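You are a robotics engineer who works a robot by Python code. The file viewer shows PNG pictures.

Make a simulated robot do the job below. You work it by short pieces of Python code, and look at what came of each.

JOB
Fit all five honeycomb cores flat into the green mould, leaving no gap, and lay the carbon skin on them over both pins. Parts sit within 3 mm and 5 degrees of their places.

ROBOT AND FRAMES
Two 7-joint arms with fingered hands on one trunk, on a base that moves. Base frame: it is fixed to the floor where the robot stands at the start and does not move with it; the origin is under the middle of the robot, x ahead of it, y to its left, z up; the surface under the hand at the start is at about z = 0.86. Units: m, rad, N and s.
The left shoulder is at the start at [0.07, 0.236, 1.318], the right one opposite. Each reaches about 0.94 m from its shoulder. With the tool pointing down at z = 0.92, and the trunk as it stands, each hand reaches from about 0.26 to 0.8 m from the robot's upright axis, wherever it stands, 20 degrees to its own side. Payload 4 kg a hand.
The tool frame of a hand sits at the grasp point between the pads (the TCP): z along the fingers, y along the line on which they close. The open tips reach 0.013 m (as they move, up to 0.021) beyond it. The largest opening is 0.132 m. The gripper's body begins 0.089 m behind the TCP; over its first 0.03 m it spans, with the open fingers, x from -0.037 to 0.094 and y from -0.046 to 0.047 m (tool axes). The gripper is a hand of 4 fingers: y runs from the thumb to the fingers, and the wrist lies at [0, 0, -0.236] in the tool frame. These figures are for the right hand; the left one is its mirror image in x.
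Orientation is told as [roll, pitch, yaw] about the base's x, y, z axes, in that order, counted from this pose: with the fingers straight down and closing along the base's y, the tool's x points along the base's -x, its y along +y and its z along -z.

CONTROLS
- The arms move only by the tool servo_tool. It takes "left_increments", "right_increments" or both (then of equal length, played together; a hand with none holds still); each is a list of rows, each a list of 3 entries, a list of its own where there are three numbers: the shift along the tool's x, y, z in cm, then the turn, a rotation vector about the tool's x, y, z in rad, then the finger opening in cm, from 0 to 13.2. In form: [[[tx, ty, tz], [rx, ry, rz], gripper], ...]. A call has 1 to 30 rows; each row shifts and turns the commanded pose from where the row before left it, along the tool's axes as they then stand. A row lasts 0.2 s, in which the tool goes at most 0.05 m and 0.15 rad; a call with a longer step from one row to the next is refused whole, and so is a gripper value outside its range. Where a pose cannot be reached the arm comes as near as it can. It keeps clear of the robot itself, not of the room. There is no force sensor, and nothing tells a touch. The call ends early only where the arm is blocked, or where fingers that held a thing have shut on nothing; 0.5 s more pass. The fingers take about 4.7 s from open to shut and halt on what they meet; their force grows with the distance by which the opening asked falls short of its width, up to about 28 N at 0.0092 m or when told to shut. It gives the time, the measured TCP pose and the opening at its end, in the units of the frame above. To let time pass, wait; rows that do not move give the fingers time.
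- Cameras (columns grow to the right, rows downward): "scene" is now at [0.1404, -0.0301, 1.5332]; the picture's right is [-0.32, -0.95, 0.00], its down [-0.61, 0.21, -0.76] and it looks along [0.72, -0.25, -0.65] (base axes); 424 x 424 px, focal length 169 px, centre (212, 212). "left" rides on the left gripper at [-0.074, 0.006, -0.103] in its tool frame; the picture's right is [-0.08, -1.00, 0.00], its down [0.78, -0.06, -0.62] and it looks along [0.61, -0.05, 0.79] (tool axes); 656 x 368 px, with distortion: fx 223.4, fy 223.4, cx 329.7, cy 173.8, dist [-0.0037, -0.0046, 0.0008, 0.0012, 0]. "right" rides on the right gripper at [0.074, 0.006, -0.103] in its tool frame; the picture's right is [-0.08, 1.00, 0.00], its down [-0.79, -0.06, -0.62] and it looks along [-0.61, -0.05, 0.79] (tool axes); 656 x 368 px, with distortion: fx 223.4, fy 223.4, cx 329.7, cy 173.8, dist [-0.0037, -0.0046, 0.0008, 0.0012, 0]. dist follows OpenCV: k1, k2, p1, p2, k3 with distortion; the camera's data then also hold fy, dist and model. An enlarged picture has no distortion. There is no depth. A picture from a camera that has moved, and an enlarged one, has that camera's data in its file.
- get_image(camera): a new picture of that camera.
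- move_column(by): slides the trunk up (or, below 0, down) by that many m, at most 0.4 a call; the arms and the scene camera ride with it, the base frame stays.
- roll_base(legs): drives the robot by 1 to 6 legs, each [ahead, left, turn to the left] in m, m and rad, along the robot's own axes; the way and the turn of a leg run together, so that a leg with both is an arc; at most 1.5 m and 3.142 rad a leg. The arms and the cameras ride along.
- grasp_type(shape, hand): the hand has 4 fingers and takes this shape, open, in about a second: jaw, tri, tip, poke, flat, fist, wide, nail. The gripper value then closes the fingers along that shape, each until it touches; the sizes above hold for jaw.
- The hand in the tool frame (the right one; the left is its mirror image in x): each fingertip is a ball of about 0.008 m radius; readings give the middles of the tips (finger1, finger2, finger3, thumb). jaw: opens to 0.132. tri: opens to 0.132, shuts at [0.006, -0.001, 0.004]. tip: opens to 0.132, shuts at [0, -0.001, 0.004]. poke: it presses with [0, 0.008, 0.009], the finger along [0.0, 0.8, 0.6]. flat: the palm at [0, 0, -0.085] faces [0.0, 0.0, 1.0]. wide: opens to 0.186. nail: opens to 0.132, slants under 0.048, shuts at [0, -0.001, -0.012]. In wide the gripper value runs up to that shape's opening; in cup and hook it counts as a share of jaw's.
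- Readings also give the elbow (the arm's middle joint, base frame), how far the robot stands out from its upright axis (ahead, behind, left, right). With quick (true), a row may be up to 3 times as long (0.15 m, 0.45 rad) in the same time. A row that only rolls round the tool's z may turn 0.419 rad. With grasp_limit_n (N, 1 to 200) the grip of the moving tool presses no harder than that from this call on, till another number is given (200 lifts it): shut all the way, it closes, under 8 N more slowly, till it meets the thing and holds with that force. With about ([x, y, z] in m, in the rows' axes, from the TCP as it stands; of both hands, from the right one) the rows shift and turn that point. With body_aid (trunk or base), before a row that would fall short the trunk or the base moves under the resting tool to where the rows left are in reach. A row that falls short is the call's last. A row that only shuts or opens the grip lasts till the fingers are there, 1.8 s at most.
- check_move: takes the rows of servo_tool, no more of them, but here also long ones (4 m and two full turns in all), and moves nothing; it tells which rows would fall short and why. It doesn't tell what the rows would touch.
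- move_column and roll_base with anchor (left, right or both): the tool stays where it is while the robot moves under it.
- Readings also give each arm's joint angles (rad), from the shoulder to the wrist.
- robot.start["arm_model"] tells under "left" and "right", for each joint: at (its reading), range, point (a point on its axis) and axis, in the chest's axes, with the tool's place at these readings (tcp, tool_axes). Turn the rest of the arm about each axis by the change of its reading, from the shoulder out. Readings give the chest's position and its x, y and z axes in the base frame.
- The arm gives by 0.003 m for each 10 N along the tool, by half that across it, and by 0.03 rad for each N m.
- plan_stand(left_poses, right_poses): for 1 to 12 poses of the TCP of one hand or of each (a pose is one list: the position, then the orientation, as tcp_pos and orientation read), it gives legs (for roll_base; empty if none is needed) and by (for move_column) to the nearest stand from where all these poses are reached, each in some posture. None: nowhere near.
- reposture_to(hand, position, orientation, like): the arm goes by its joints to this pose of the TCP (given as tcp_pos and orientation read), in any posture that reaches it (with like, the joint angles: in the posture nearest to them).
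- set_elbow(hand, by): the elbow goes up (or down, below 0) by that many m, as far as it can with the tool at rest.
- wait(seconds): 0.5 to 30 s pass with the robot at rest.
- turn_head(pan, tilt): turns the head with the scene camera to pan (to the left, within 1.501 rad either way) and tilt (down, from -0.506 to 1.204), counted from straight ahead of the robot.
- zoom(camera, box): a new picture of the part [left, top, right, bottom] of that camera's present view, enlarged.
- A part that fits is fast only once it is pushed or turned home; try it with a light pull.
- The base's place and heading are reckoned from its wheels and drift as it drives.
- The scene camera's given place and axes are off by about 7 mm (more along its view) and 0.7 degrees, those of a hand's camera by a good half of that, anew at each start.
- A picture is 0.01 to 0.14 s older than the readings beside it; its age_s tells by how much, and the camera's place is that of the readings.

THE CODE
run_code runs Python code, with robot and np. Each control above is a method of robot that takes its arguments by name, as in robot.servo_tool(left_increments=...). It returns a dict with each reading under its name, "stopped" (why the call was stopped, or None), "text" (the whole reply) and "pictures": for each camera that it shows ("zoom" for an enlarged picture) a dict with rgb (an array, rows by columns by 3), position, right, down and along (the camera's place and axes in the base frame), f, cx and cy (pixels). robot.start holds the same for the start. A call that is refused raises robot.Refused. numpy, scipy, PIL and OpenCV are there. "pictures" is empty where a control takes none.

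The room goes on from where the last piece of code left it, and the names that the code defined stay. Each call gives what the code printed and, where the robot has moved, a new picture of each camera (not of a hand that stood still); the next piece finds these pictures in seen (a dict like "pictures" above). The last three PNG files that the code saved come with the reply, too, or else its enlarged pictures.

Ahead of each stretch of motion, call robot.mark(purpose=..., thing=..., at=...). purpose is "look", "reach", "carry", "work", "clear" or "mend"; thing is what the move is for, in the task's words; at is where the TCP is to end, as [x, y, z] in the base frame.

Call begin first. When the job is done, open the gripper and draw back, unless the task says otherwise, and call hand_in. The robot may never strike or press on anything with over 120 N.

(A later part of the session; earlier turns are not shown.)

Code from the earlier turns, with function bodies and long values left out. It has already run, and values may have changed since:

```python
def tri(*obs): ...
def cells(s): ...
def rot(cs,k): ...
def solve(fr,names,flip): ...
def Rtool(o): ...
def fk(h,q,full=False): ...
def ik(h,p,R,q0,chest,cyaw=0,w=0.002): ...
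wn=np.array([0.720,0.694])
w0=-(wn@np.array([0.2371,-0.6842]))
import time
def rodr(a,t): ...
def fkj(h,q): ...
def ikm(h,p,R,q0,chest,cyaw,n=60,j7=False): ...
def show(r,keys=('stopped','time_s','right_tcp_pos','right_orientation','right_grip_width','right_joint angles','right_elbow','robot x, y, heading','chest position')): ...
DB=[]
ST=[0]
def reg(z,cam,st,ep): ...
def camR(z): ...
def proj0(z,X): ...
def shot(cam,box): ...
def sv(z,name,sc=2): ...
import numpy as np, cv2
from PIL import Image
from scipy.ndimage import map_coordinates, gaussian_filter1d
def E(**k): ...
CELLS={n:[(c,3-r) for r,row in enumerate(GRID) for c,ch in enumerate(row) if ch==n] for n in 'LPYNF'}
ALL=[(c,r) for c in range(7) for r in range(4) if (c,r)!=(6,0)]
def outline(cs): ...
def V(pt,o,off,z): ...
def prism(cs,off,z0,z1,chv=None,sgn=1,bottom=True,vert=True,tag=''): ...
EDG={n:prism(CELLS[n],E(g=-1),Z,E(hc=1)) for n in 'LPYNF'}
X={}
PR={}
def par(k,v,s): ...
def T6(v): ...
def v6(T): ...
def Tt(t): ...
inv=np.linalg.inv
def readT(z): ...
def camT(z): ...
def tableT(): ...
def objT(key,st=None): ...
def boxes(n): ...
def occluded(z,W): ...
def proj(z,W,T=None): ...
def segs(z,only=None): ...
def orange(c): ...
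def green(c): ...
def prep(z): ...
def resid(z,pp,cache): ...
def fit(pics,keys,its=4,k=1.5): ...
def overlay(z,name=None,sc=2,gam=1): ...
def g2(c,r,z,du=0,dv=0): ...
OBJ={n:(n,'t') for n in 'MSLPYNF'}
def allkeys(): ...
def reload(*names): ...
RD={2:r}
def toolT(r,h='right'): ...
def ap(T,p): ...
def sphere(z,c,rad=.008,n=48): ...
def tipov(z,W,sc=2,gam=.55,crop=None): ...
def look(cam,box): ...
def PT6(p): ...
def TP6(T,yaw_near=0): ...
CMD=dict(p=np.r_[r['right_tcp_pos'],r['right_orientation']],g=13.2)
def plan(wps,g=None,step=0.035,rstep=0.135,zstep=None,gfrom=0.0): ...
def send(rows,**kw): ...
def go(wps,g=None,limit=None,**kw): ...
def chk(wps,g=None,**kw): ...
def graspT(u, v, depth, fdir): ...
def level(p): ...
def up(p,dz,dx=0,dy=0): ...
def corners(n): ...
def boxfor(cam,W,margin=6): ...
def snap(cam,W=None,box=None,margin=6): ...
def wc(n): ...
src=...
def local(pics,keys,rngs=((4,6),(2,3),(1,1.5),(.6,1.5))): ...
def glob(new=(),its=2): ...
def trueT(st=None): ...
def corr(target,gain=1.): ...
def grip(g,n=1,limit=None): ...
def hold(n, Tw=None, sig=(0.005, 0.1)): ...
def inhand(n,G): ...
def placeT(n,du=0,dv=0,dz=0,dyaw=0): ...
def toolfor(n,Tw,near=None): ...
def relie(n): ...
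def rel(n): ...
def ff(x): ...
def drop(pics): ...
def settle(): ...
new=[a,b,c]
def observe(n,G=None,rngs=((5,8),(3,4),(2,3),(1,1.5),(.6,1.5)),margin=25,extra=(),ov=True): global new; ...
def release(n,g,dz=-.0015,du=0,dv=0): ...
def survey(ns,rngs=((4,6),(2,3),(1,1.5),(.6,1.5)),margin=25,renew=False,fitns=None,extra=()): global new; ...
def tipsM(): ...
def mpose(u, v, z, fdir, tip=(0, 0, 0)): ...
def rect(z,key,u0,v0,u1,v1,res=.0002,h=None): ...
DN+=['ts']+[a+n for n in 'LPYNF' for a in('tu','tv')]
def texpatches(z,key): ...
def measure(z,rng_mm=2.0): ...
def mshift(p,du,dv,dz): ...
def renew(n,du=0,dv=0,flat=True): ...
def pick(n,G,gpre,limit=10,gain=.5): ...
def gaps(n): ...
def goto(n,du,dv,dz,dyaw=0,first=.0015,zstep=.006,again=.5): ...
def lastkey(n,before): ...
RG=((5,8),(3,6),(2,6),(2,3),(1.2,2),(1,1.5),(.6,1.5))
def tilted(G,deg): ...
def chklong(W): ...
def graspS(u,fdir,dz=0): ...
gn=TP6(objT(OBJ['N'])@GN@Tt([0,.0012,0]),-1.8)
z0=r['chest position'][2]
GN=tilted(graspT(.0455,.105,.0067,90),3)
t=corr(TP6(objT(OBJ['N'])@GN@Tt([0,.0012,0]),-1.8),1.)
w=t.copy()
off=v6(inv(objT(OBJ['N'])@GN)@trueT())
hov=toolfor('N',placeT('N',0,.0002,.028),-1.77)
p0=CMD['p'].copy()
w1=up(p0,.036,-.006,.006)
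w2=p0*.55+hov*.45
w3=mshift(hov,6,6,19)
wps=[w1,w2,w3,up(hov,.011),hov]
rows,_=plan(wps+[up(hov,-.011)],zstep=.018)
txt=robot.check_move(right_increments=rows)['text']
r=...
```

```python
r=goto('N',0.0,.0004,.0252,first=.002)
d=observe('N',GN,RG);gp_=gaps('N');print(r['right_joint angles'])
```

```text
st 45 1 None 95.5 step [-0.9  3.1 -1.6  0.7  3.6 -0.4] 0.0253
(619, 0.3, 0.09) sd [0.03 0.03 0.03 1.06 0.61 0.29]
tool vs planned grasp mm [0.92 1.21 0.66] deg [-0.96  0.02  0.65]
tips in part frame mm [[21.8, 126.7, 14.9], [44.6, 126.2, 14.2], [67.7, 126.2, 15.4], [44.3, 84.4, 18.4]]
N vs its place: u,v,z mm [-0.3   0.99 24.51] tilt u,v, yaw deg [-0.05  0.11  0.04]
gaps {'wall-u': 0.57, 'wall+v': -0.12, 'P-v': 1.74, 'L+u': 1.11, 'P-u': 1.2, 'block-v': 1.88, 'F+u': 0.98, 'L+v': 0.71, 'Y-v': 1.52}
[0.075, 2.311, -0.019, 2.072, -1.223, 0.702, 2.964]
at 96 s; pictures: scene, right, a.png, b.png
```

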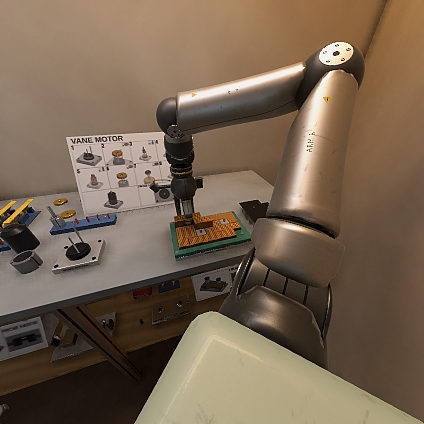

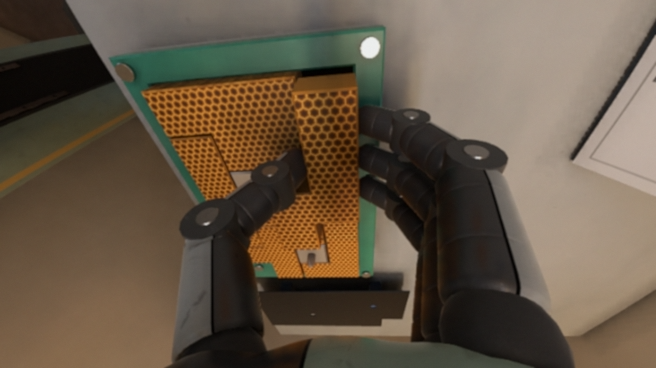

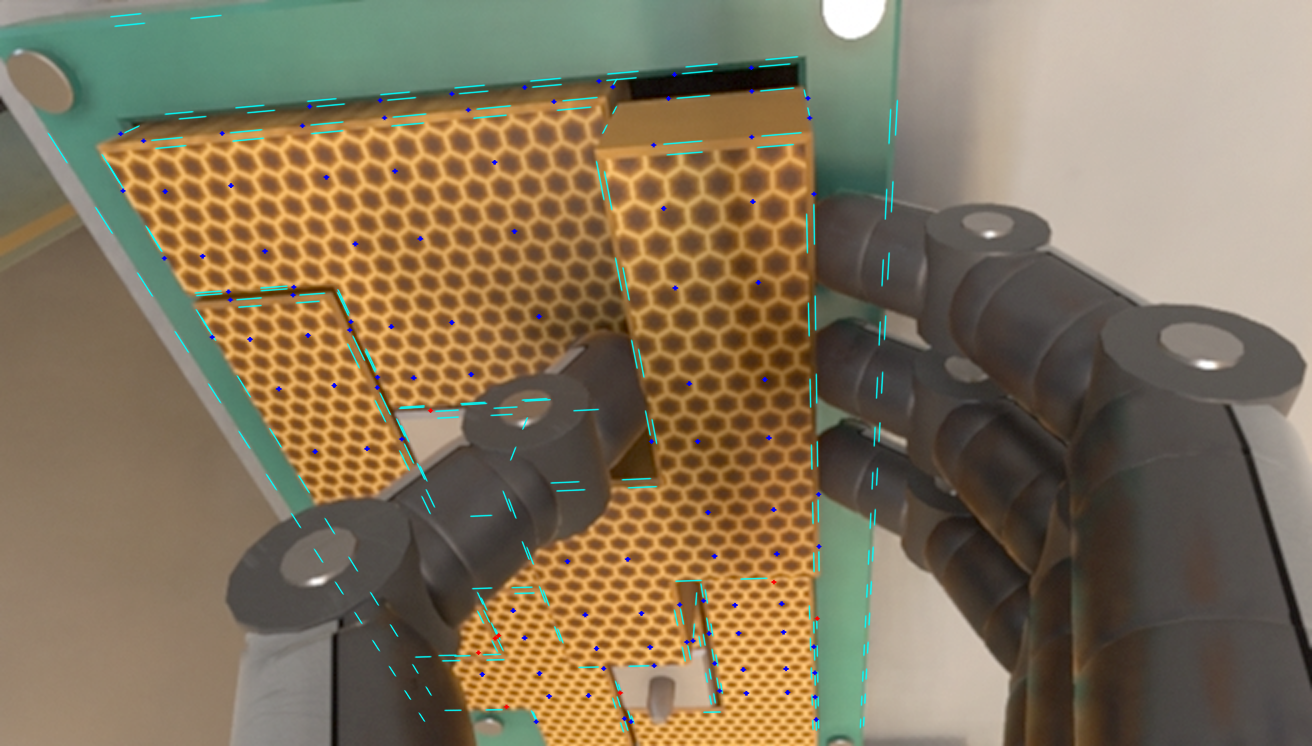

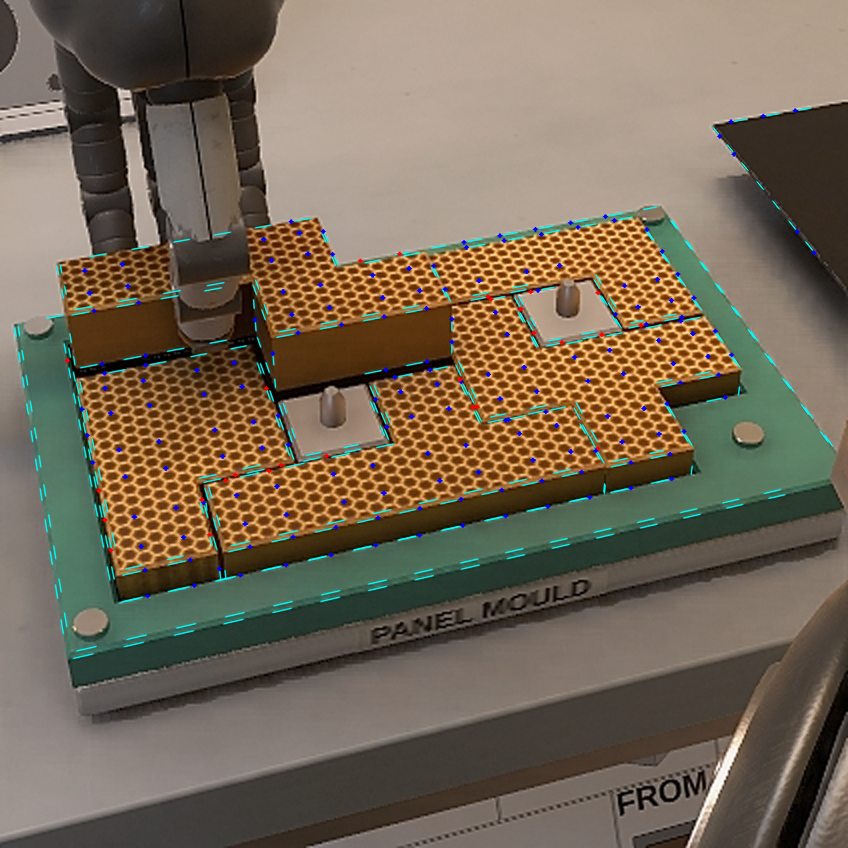

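```python
r=goto('N',-.0001,.0003,.0182,first=.001,zstep=.003)
d=observe('N',GN,RG);gp_=gaps('N');print(tipsM(),r['right_fingertips'])
t3=look('scene',[160,190,231,261]);Image.fromarray(tipov(t3,[],5,crop=(70,110,250,260))).save('c.png')
```

```text
st 46 3 None 96.7 step [-0.7 -0.  -6.3  0.5 -0.9 -0.4] 0.0253
(652, 0.31, 0.12) sd [0.03 0.03 0.03 1.05 0.62 0.28]
tool vs planned grasp mm [0.92 1.21 0.65] deg [-0.96  0.02  0.66]
tips in part frame mm [[21.8, 126.7, 14.9], [44.6, 126.2, 14.2], [67.7, 126.2, 15.4], [44.3, 84.4, 18.4]]
N vs its place: u,v,z mm [-0.45 -0.42 18.9 ] tilt u,v, yaw deg [-0.02  0.12  0.07]
gaps {'wall-u': 0.4, 'wall+v': 1.27, 'P-v': 0.34, 'L+u': 1.28, 'P-u': 1.06, 'block-v': 0.47, 'F+u': 1.12, 'L+v': 2.11, 'Y-v': 0.14}
[[ 21.4 126.2  33.9]
 [ 44.1 125.8  33.1]
 [ 67.3 125.8  34.3]
 [ 43.9  84.   37.3]] [[0.023, 0.0202, 0.0051], [0.0002, 0.02, 0.0058], [-0.0229, 0.0202, 0.0046], [0.0, -0.0219, 0.0031]]
at 97 s; pictures: scene, right, a.png, b.png, c.png
```

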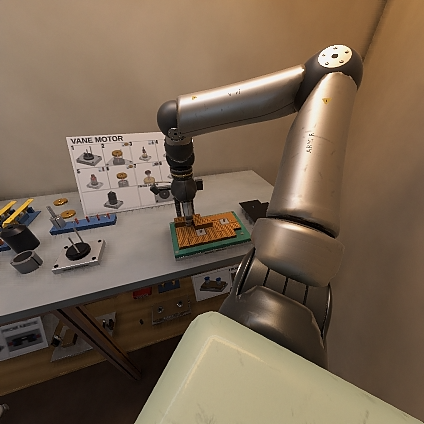

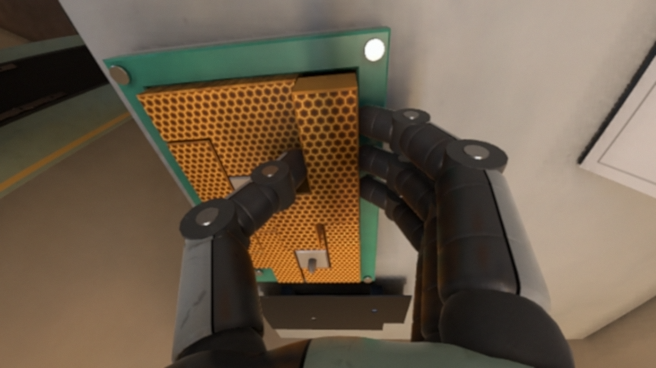

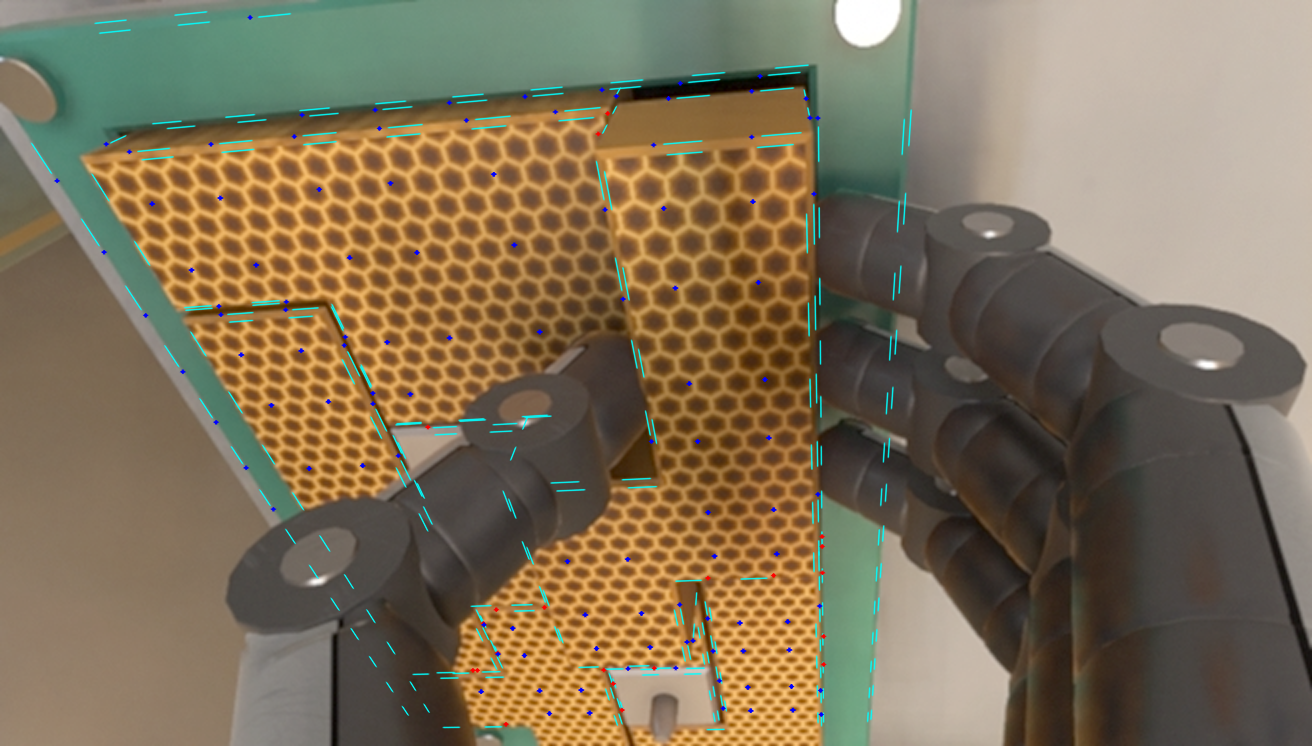

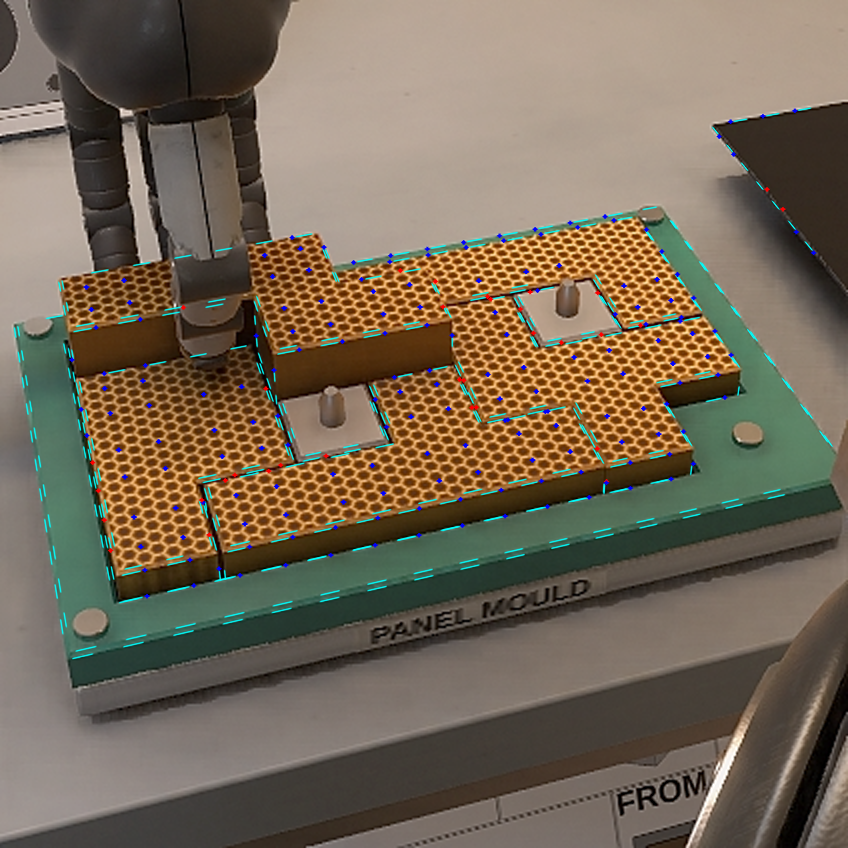

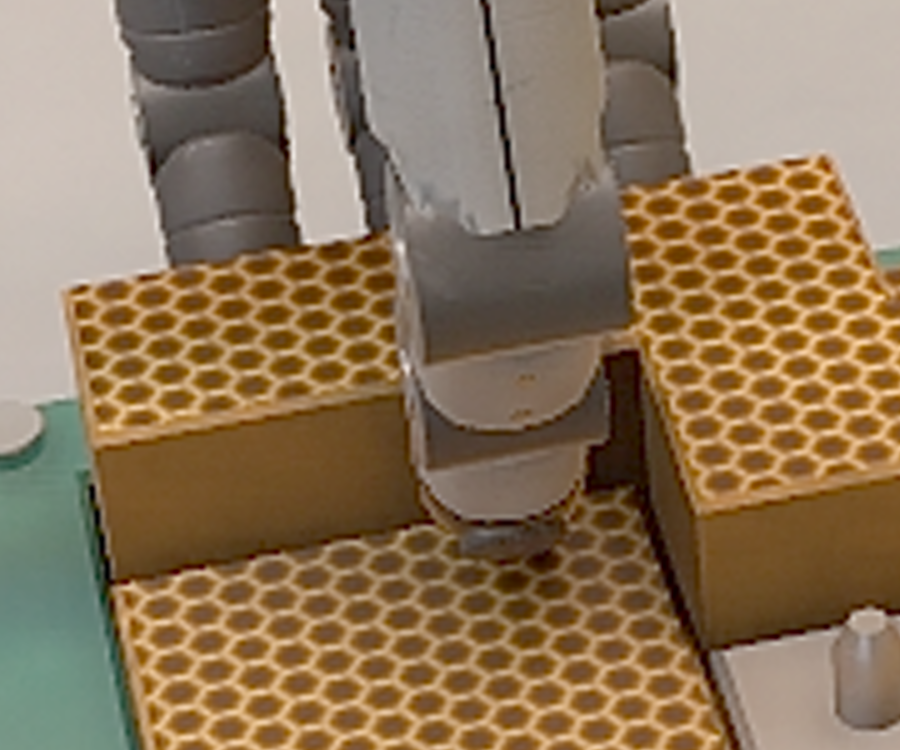

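```python
robot.mark(purpose='clear',thing='N-shaped honeycomb core',at=up(CMD['p'],.02)[:3].tolist())
r=release('N',3.8,dz=-.0012,du=.0002,dv=.0003)
survey('N',RG[1:]);gaps('N')
```

```text
N vs its place: u,v,z mm [-0.45 -0.42 18.9 ] tilt u,v, yaw deg [-0.02  0.12  0.07]
st 47 None 98.2 [0.5679, -0.0904, 0.9119] 0.0374 [[0.022, 0.0274, 0.0068], [-0.0002, 0.0268, 0.0063], [-0.0235, 0.0273, 0.0056], [0.0, -0.0292, 0.0046]]
(716, 0.94, 0.22)
N vs its place: u,v,z mm [-0.33 -0.19 -0.36] tilt u,v, yaw deg [-0.09  0.1   0.69]
gaps {'wall-u': 0.24, 'wall+v': 0.77, 'P-v': 0.27, 'L+u': 1.16, 'P-u': 1.4, 'block-v': 0.68, 'F+u': 0.66, 'L+v': 1.28, 'Y-v': 0.85}
at 98 s; pictures: scene, right, a.png, b.png
```

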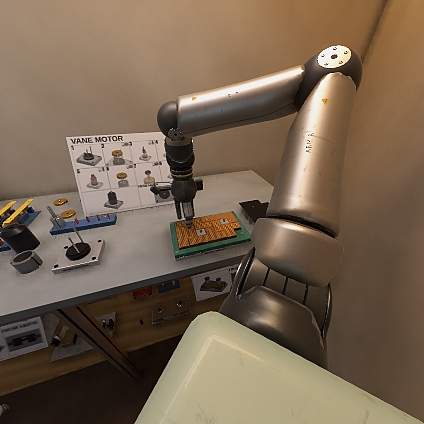

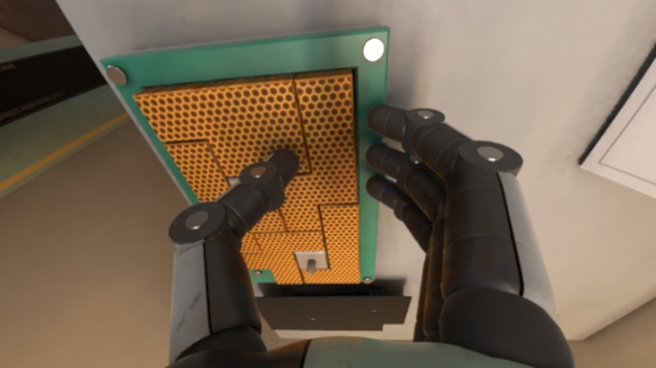

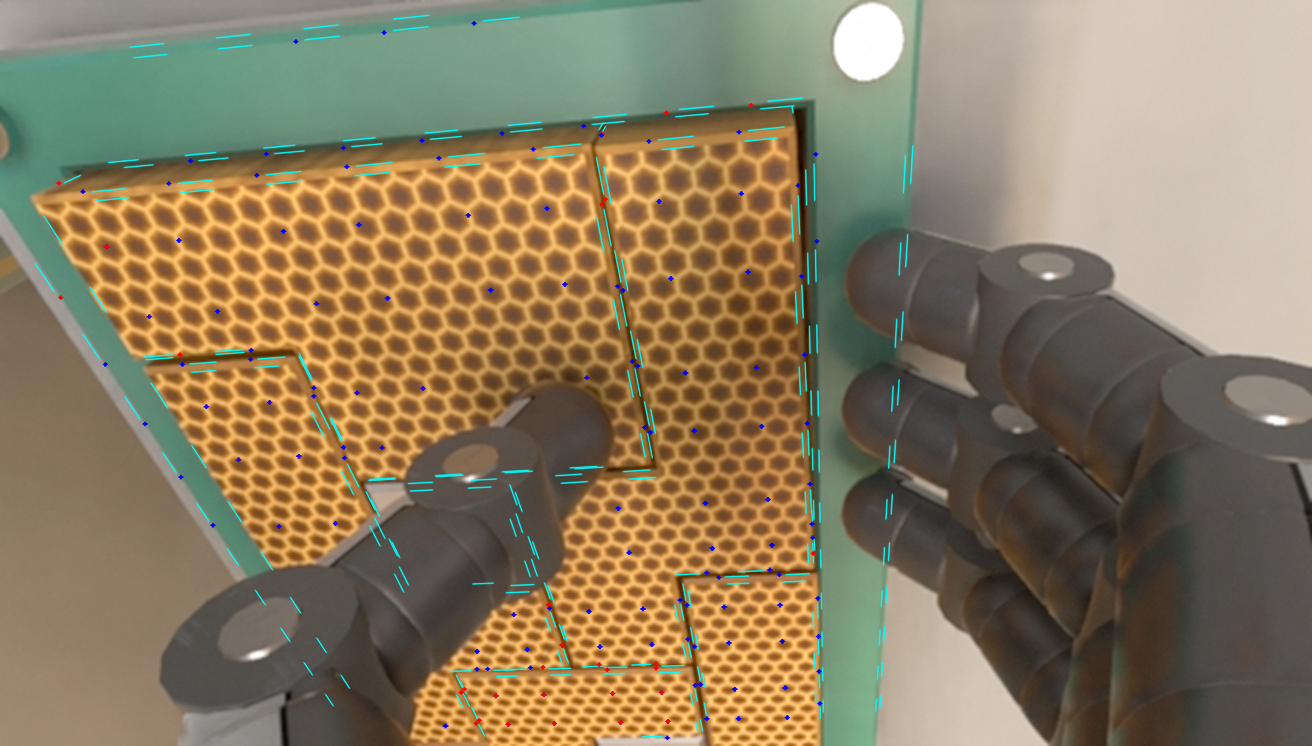

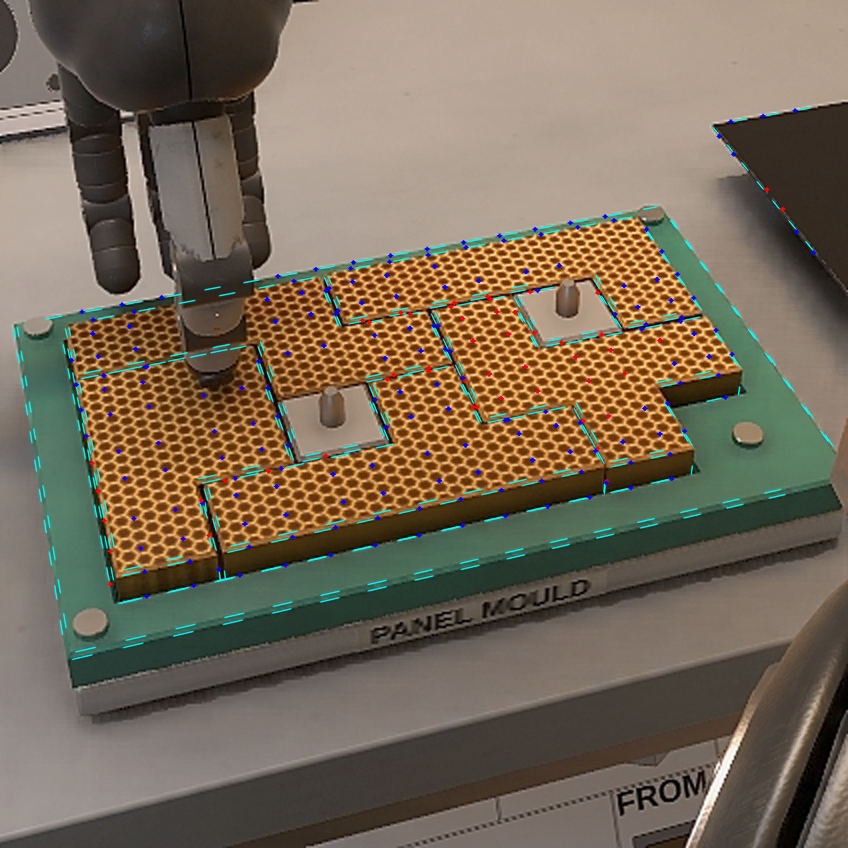

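```python
for n in 'LPYF': renew(n,flat=False)
for z in new: z['objs']=list(OBJ.values())
print(local(new,[OBJ[n] for n in 'LPYFN'],((1,3),(.6,1.5),(.6,1.5))));[rel(n) for n in 'LPYFN']
DN+=['th'];X['dims']=np.r_[X['dims'],.0012];PR['dims']=(np.r_[PR['dims'][0],.0012],np.r_[PR['dims'][1],.002]);X['dims'][DN.index('s')]=0
Z=E()
for n in 'LPYNF': EDG[n]=prism(CELLS[n],E(g=-1),Z,E(hc=1),E(chb=1),tag='c')
EDG['M']=prism(ALL,E(c=1),Z,E(zr=1),E(ch=1),-1,False,False,'in')+prism(ALL+[(6,0)],E(wo=1),Z,E(zr=1),E(ch=1),1,False,False,'out')+prism([(2,1)],E(b=-1),Z,E(zb=1),E(chb=1),tag='b')+prism([(5,2)],E(b=-1),Z,E(zb=1),E(chb=1),tag='b')
# skin: outline only (top edge on the far side, bottom edge on the near side)
EDG['S']=[(A,B,-n2,-n2,t) if t=='stop' else (A,B,n1,n2,t) for A,B,n1,n2,t in prism(ALL,E(s=-1),E(th=-1),Z,vert=False,tag='s')]
src=src.replace("[[s,s,-.0015,6*p-s,4*p-s,0],[s,p+s,-.0015,7*p-s,4*p-s,0]]","[[s,s,-d['th'],6*p-s,4*p-s,0],[s,p+s,-d['th'],7*p-s,4*p-s,0]]");reload('boxes')
X[('S','t')][3]+=.0006
t0=time.time()
for z in DB: measure(z,.9)
print(fit(DB,['dims',('S','t')],2),time.time()-t0)
print(dict(zip(DN,(X['dims']*1000).round(3).tolist())),X[('S','t')])
for tg in('stop','sbot'):
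    v=np.array([m['r']*m['sig']/m['ppm'] for z in DB for m in z['meas'] if m['tag']==tg]);print(tg,len(v),np.median(v),np.median(abs(v)))
ims=[]
for z in [DB[2],DB[4]]+[z for z in DB if z['st'] in(29,) and z['cam']=='right' and z['f']<300]:
    row=[]
    for c in((.075,.045),(.165,.075)):
        I=rect(z,('S','t'),c[0]-.01,c[1]-.01,c[0]+.00999,c[1]+.00999,.0001,h=0)[0];I=(255*(I.clip(0,255)/255)**.5).astype('uint8')[::-1].copy()
        for rr in(40,50): cv2.circle(I,(100,99),rr,(0,255,255),1,cv2.LINE_AA)
        row.append(I)
    ims.append(np.vstack(row))
Image.fromarray(np.hstack(ims)).resize((1200,800)).save('a.png')
def circ(z,key,c,rad,im,sc,col=(0,255,255)):
    t=np.linspace(0,2*np.pi,36,endpoint=False)
    for p in proj(z,ap(objT(key,z['st']),np.array(c)+rad*np.c_[np.cos(t),np.sin(t),0*t]))[0]: cv2.circle(im,tuple(int(v) for v in ((p+.5)*sc-.5)*16),14,col,-1,cv2.LINE_AA,4)
z=DB[19];im=tipov(z,[],2,gam=.8)
for hh,rad in((.0229,.0035),(.031,.0035),(.035,.002)): circ(z,OBJ['M'],(.075,.045,hh),rad,im,2)
Image.fromarray(im).save('b.png')
```

```text
(719, 0.32, 0.13)
L vs its place: u,v,z mm [ 0.89  0.85 -0.28] tilt u,v, yaw deg [0.09 0.03 0.09]
P vs its place: u,v,z mm [ 0.31 -0.87 -0.17] tilt u,v, yaw deg [0.05 0.11 0.42]
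Y vs its place: u,v,z mm [ 1.29  0.16 -0.31] tilt u,v, yaw deg [0.07 0.11 0.5 ]
F vs its place: u,v,z mm [ 1.19 -0.08 -0.35] tilt u,v, yaw deg [ 0.08  0.03 -0.39]
N vs its place: u,v,z mm [ 0.45 -0.49 -0.19] tilt u,v, yaw deg [0.07 0.1  0.93]
(19999, 0.3, 0.06) 9.299257755279541
{'p': 30.0, 'g': 0.436, 'hc': 23.136, 'c': 0.448, 'wo': 17.114, 'zr': 12.794, 'ch': 1.264, 'b': 0.45, 'zb': 22.831, 'chb': 1.078, 's': -0.017, 'zp': 36.0, 'ts': 4.796, 'tuL': 0.434, 'tvL': -1.137, 'tuP': 0.916, 'tvP': -0.597, 'tuY': -1.385, 'tvY': 1.209, 'tuN': 1.837, 'tvN': -1.092, 'tuF': 3.002, 'tvF': -0.585, 'th': 1.078} [ 0.4817 -0.3648 -0.2002  0.0255]
stop 500 0.03141225596600515 0.10085977336367602
sbot 534 -0.017634100773071166 0.2810222443988645
at 98 s; pictures: a.png, b.png
```

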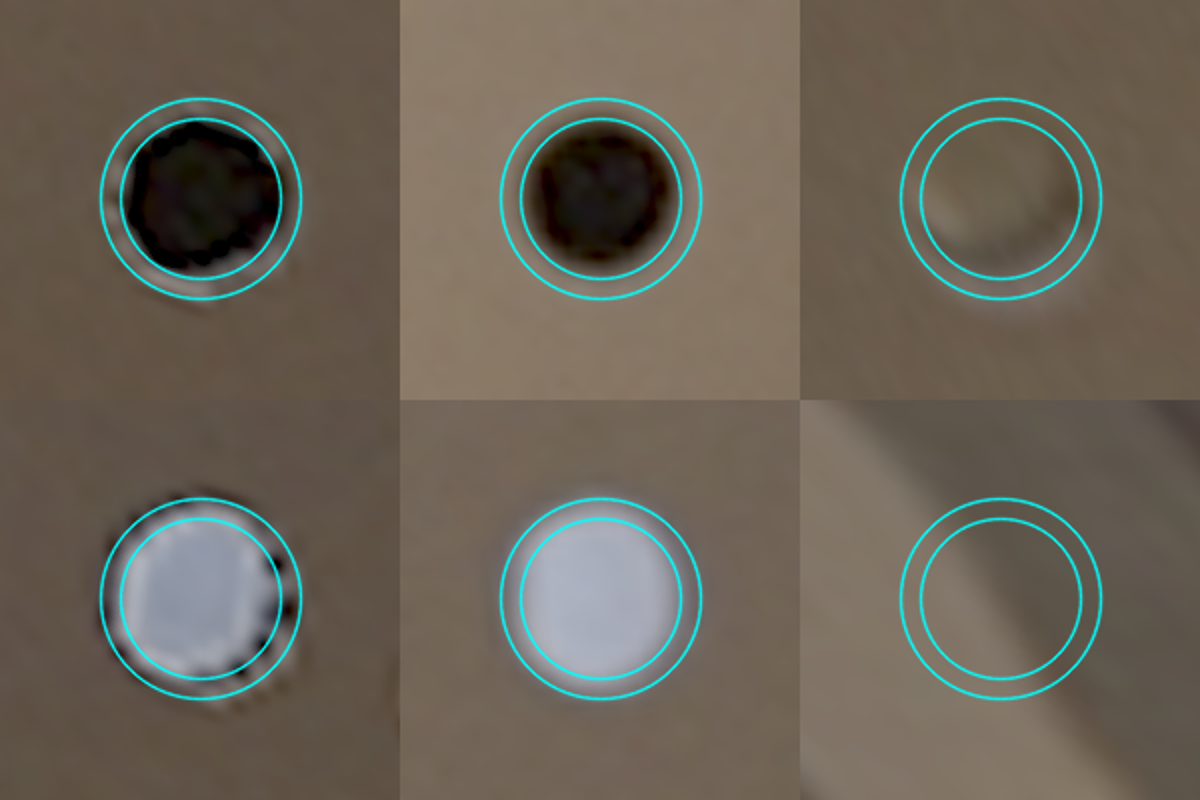

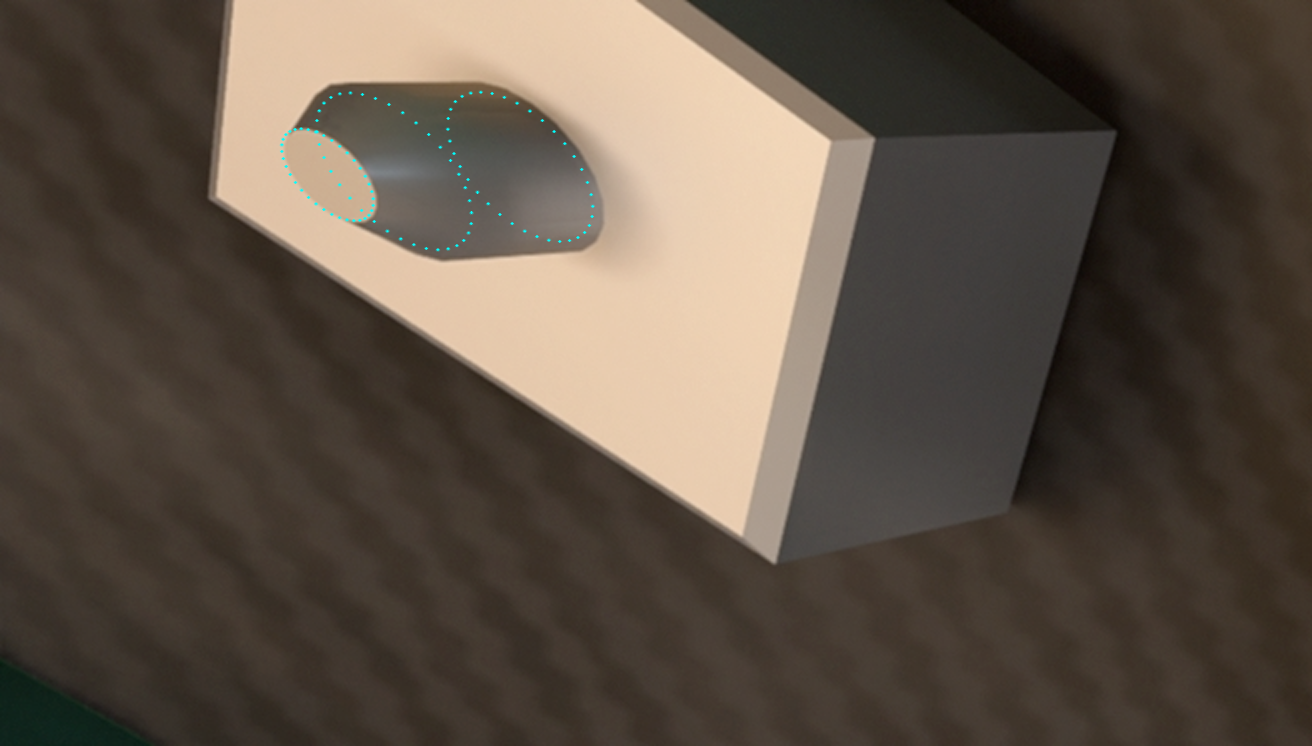

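```python
GS=graspS(.110,90);GS[2,3]=.003-.0007
gs=level(TP6(objT(OBJ['S'])@GS@Tt([0,.0015,0])));print(gs)
p0=CMD['p'].copy();w1=up(p0,.022);w1[3]*=.5;w1[5]+=.04
w2=level((p0+gs)/2);w2[2]=.94
w3=up(gs,.04,.004,.015);w3[5]-=.08
wps=[w1,w2,w3,up(gs,.022)]
rows,_=plan(wps+[gs],13.2,rstep=.115,zstep=.016);txt=robot.check_move(right_increments=rows)['text'];print(len(rows),txt)
if txt.startswith('every'):
    robot.mark(purpose='reach',thing='carbon skin',at=gs[:3].tolist())
    r=go(wps,13.2,rstep=.115,zstep=.016,gfrom=.05);print('elbow-wall',wn@np.array(r['right_elbow'])[:2]+w0,r['right_fingertips'])
    survey('S',RG,fitns='')
    print('tool off the grasp (tool axes)',v6(inv(objT(OBJ['S'])@GS)@trueT())*1000);overlay(new[1],'c.png')
```

```text
[ 0.4899 -0.3667  0.8874  0.      0.     -0.2002]
18 every row is in reach
right fingertips at the last pose, as now bent (base frame): [[0.474, -0.336, 0.879], [0.497, -0.341, 0.879], [0.519, -0.346, 0.88], [0.486, -0.396, 0.882]]
st 48 rows 17 stopped None t 102.0 tcp [ 0.4917 -0.3684  0.9076  0.001  -0.002  -0.198 ] err mm/mrad [ 1.8 -1.7 -1.8  1.  -2.   2.2] grip 0.1318 q [0.649, 2.534, -0.953, 1.965, -1.223, 0.639, 0.579] elbow [0.196, -0.3443, 1.2657] chest z 1.0394
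elbow-wall 0.2062986 [[0.0237, 0.0743, 0.0047], [0.0, 0.0754, 0.0055], [-0.024, 0.0737, 0.0043], [-0.0001, -0.076, 0.004]]
(443, 0.26, 0.12)
tool off the grasp (tool axes) [ -2.3681  -0.5902 -20.9255   0.2727  -4.7955  -1.565 ]
at 102 s; pictures: scene, right, a.png, b.png, c.png
```

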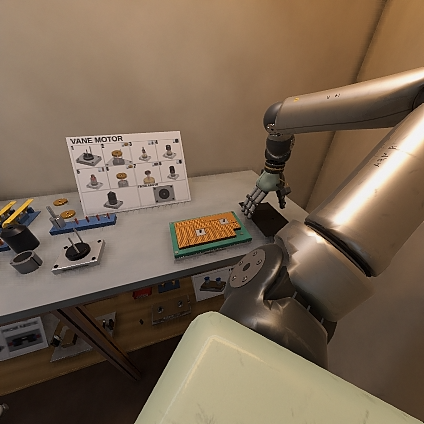

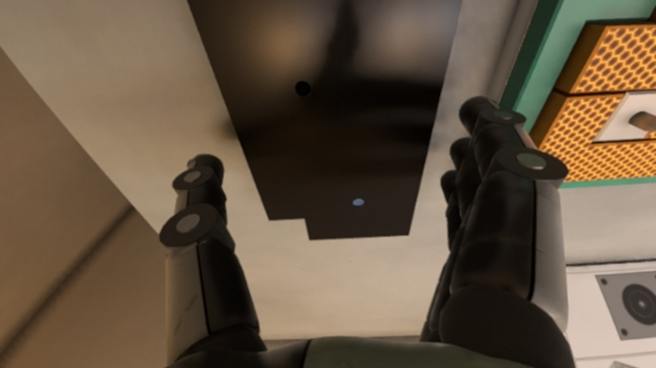

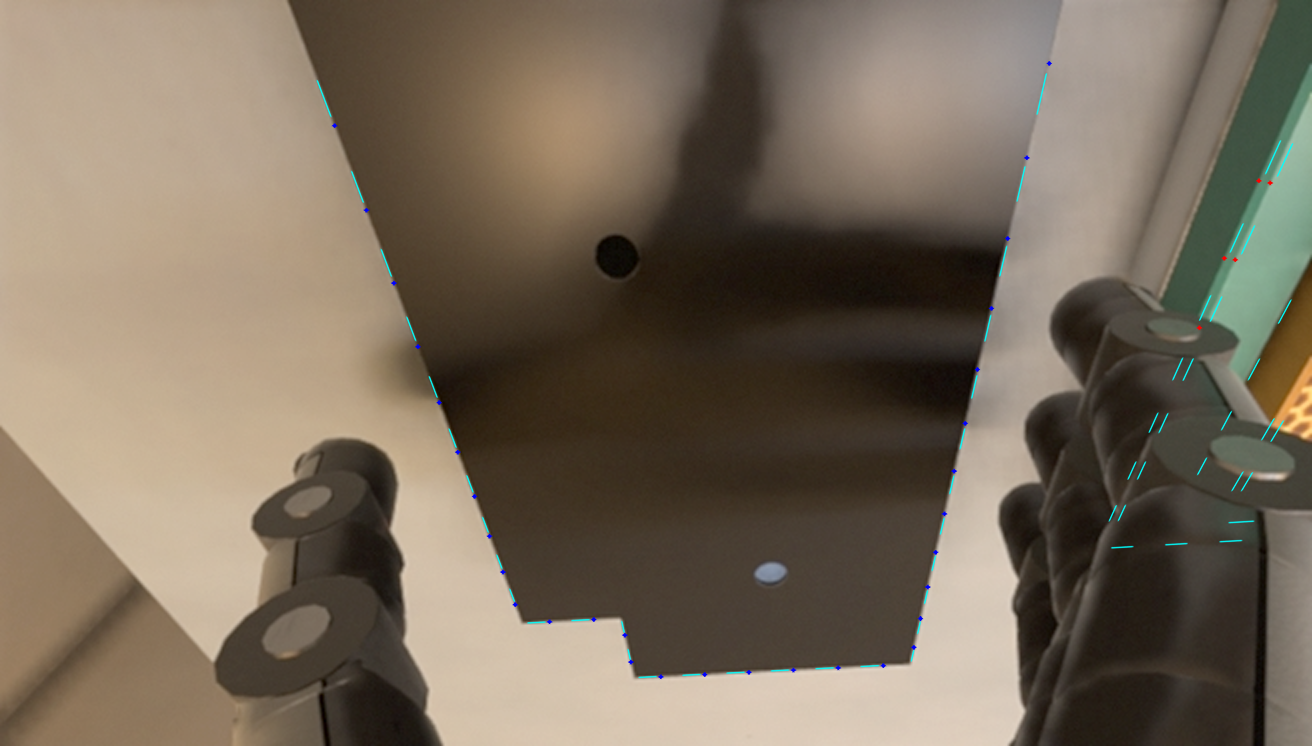

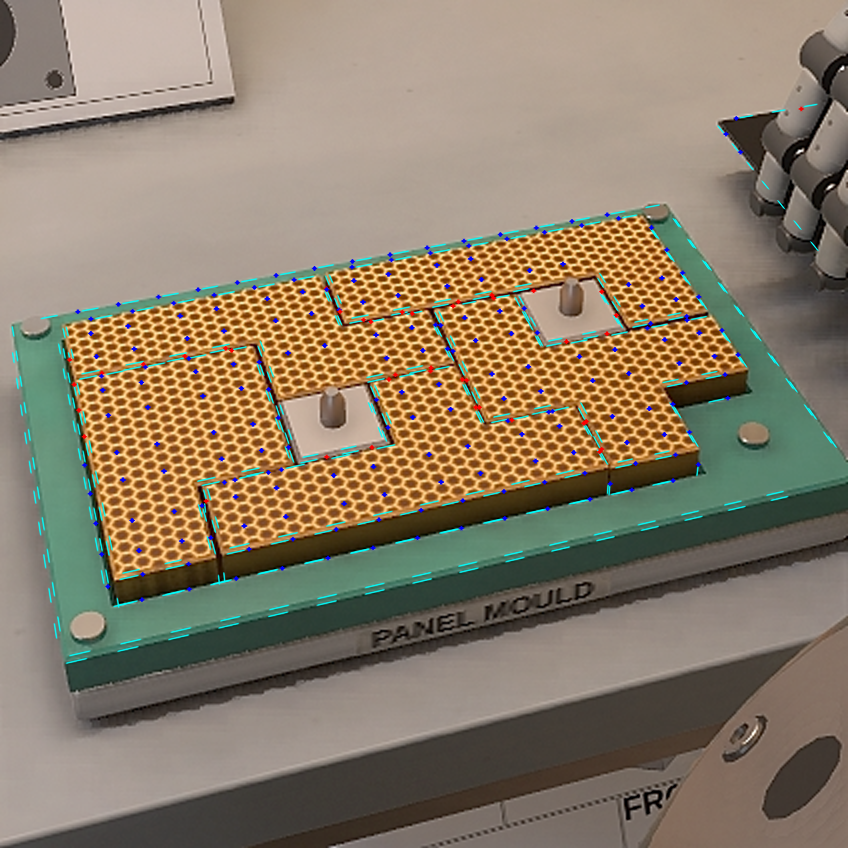

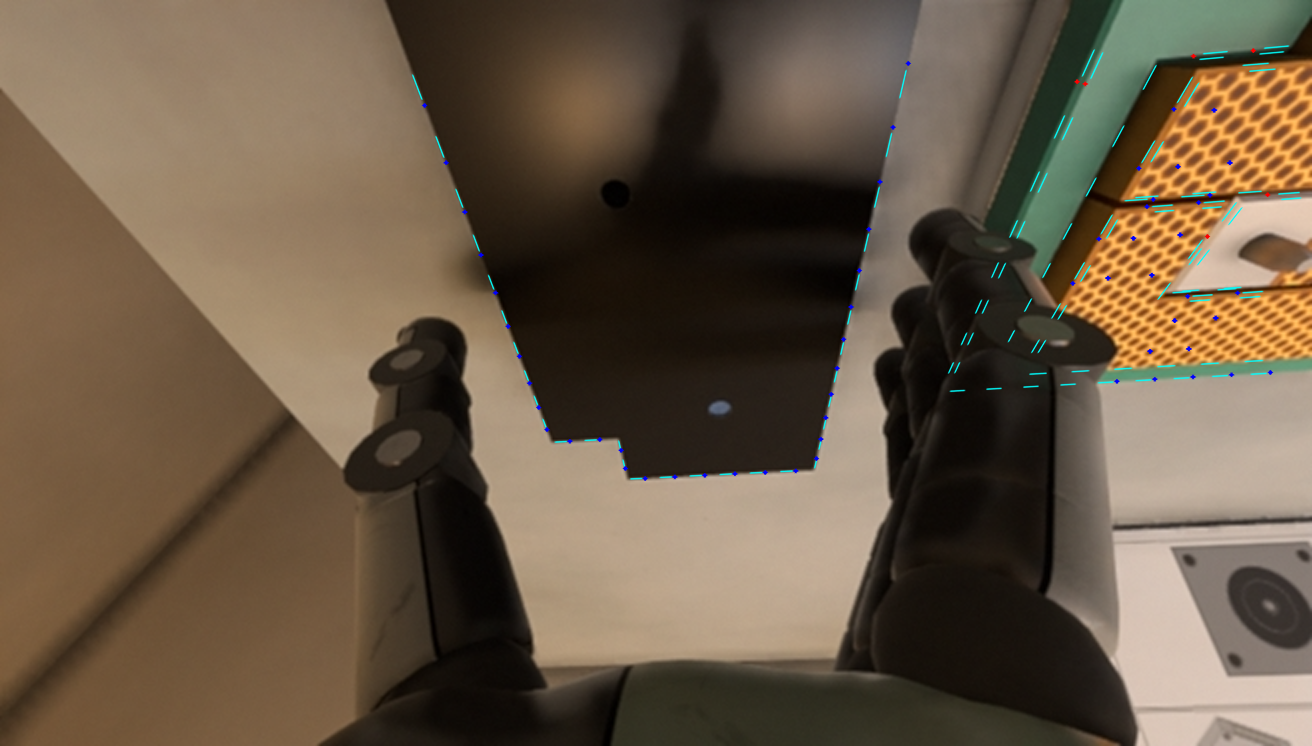

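```python
def findcirc(z,key,c,rad,rng=.0015,freer=False):
    T=objT(key,z['st']);C=camT(z);c=np.array(c,float);H,Wd=z['rgb'].shape[:2]
    p,dp=proj(z,ap(T,c),C);m=(rad+rng)*z['f']/max(dp[0],.01)*1.3
    if dp[0]<.03 or not(m<p[0,0]<Wd-m and m<p[0,1]<H-m) or rad*z['f']/dp[0]<3: return None
    if occluded(z,ap(T,[c+[0,0,.0015]]))[0]: return None
    if 'fl' not in z: z['fl']=z['rgb'].astype(np.float32)
    a=np.linspace(0,2*np.pi,32,endpoint=False);e=np.c_[np.cos(a),np.sin(a),0*a];mpp=dp[0]/z['f']
    for it,rg in enumerate((rng,min(rng,.0008))):
        rs=np.arange(max(rad-rg-2*mpp,0),rad+rg+2*mpp,mpp/4)
        p=proj(z,ap(T,(c+e[:,None]*rs[None,:,None]).reshape(-1,3)),C)[0].reshape(32,-1,2).astype('f4')
        I=cv2.remap(z['fl'],p[...,0],p[...,1],cv2.INTER_CUBIC);g=np.linalg.norm(gaussian_filter1d(I,2.5,axis=1,order=1,mode='nearest'),axis=2)*4
        rr=rs[g.argmax(1)];w0_=(g.max(1)>4)*1.;A=np.c_[e[:,:2],np.ones(32)];x=np.array([0,0,rad]);s=max(.00012,.3*mpp)
        if w0_.sum()<20: return None
        for k in(8,4,2,1,1):
            w=w0_/(1+((rr-A@x)/(s*k))**2);x=np.linalg.lstsq(A*w[:,None]**.5,rr*w**.5,rcond=None)[0]
        c[:2]+=x[:2]
    if (w0_*(abs(rr-A@x)<2*s)).sum()<22 or (not freer and abs(x[2]-rad)>max(.0003,.6*mpp)): return None
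    return proj(z,ap(T,c),C)[0][0],x[2],c,mpp
CIRC={'M':[],'S':[]}
good=[z for z in DB if z['st']<=46]
for n,c,rad in [('M',(-.009,-.009,.0143),.005),('M',(-.009,.129,.0143),.005),('M',(.219,.129,.0143),.005),('M',(.200,.010,.0143),.005),('M',(.075,.045,.035),.002),('M',(.165,.075,.035),.002),('S',(.075,.045,0),.0043),('S',(.165,.075,0),.0043)]:
    for it in range(3):
        A=np.zeros((3,3));b=np.zeros(3);rs=[]
        for z in (good if n=='M' else DB):
            o=findcirc(z,(n,'t'),c,rad,min(rad*.6,.003) if it==0 else .001,it<2)
            if o is None: continue
            oc=ap(inv(objT((n,'t'))),camT(z)[:3,3]);d=o[2]-oc;d/=np.linalg.norm(d);M=(np.eye(3)-np.outer(d,d))/np.hypot(o[3],.0004)**2
            if it==2 and np.linalg.norm(o[2]-c)>.0005: continue
            A+=M;b+=M@oc;rs.append(o[1])
        if len(rs)<2: break
        c=np.linalg.solve(A,b);rad=np.median(rs)
    print(n,len(rs),np.array(c)*1000,rad*1000)
    if len(rs)>=2: CIRC[n].append((np.array(c),rad))
measure_t=measure
def measure(z,rng_mm=2.0):
    measure_t(z,rng_mm)
    # inner rim edges and seams between seated cores are ambiguous: leave them out
    z['meas']=[m for m in z['meas'] if not(m['tag'][:2]=='in' or m['tag'] in('bvert','bbot','blo') or (m['key'][1]=='m' and m['key'][0]!='S' and m['tag']!='tex' and rng_mm<=2.01))]
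    for key in z['objs']:
        for c,rad in CIRC.get(key[0],[]):
            o=findcirc(z,key,c,rad,min(rad*.6,max(rng_mm/1000,.0012)))
            if o is None: continue
            A=np.array([E(p=v/.03) for v in c])
            for ax in(0,1):
                B=A.copy();B[ax]+=E(p=.3)
                for _ in range(3): z['meas'].append(dict(key=key,A=A,B=B,uv=o[0],sig=np.hypot(.25,.00007/o[3]),tag='circ',ppm=.001/o[3],o=0))
    return len(z['meas'])
last=[z for z in DB if z['st']>=47]
for n in 'LPYFN': X[OBJ[n]][0]-=.0008
print(local(last,[OBJ[n] for n in 'LPYFN'],((1.2,4),(.8,2),(.6,1.5))));[rel(n) for n in 'LPYFN'];[gaps(n) for n in 'LPYFN']
print('tool off the grasp (tool axes)',v6(inv(objT(OBJ['S'])@GS)@trueT())*1000)
overlay(new[2],'a.png');overlay(new[1],'b.png')
```

```text
M 47 [-9.127  -8.9223 15.5456] 4.835147702299323
M 47 [ -9.1546 128.9995  15.6882] 4.903841866271059
M 26 [219.4746 129.1729  15.3546] 5.115737495118391
M 41 [201.9983   8.0455  15.5226] 4.877948728863971
M 60 [74.9407 44.9488 34.8831] 2.117244541758789
M 41 [164.9581  74.9538  34.8906] 2.138266532655563
S 6 [74.6753 45.0894  0.1091] 3.9380336977460577
S 5 [164.7695  75.0826  -0.3463] 3.2811399367972385
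(818, 0.13, 0.0)
L vs its place: u,v,z mm [ 0.01  0.94 -0.27] tilt u,v, yaw deg [0.09 0.05 0.14]
P vs its place: u,v,z mm [-0.6  -0.85 -0.18] tilt u,v, yaw deg [0.05 0.05 0.43]
Y vs its place: u,v,z mm [ 0.4   0.16 -0.28] tilt u,v, yaw deg [0.08 0.06 0.49]
F vs its place: u,v,z mm [ 0.32 -0.04 -0.32] tilt u,v, yaw deg [ 0.09  0.07 -0.35]
N vs its place: u,v,z mm [-0.44 -0.46 -0.19] tilt u,v, yaw deg [0.07 0.04 0.93]
gaps {'N-u': 1.33, 'wall+v': -0.17, 'N-v': 1.25, 'F-v': 1.52, 'block-v': 1.8, 'wall+u': 0.78, 'block-u': 0.92}
gaps {'wall-u': 0.01, 'N+v': 0.44, 'N+u': 1.38, 'block+u': 1.34, 'Y-v': 0.39, 'Y+u': 1.64, 'wall-v': -0.16}
gaps {'F+u': 0.36, 'block-u': 0.96, 'N+v': 0.72, 'P-u': 1.64, 'P+v': 0.39, 'wall-v': 0.52, 'block+v': 0.76, 'F+v': 0.26}
gaps {'block+u': 0.29, 'N-u': 1.22, 'L+v': 1.52, 'Y-u': 0.35, 'Y-v': 0.26, 'block+v': 0.88, 'wall+u': 0.48, 'wall-v': 0.54}
gaps {'wall-u': 0.03, 'wall+v': 0.93, 'P-v': 0.44, 'L+u': 1.32, 'P-u': 1.37, 'block-v': 0.39, 'F+u': 1.22, 'L+v': 1.26, 'Y-v': 0.72}
tool off the grasp (tool axes) [ -2.3089  -0.5655 -21.209   -1.6133  -2.1067  -2.3055]
at 102 s; pictures: a.png, b.png
```

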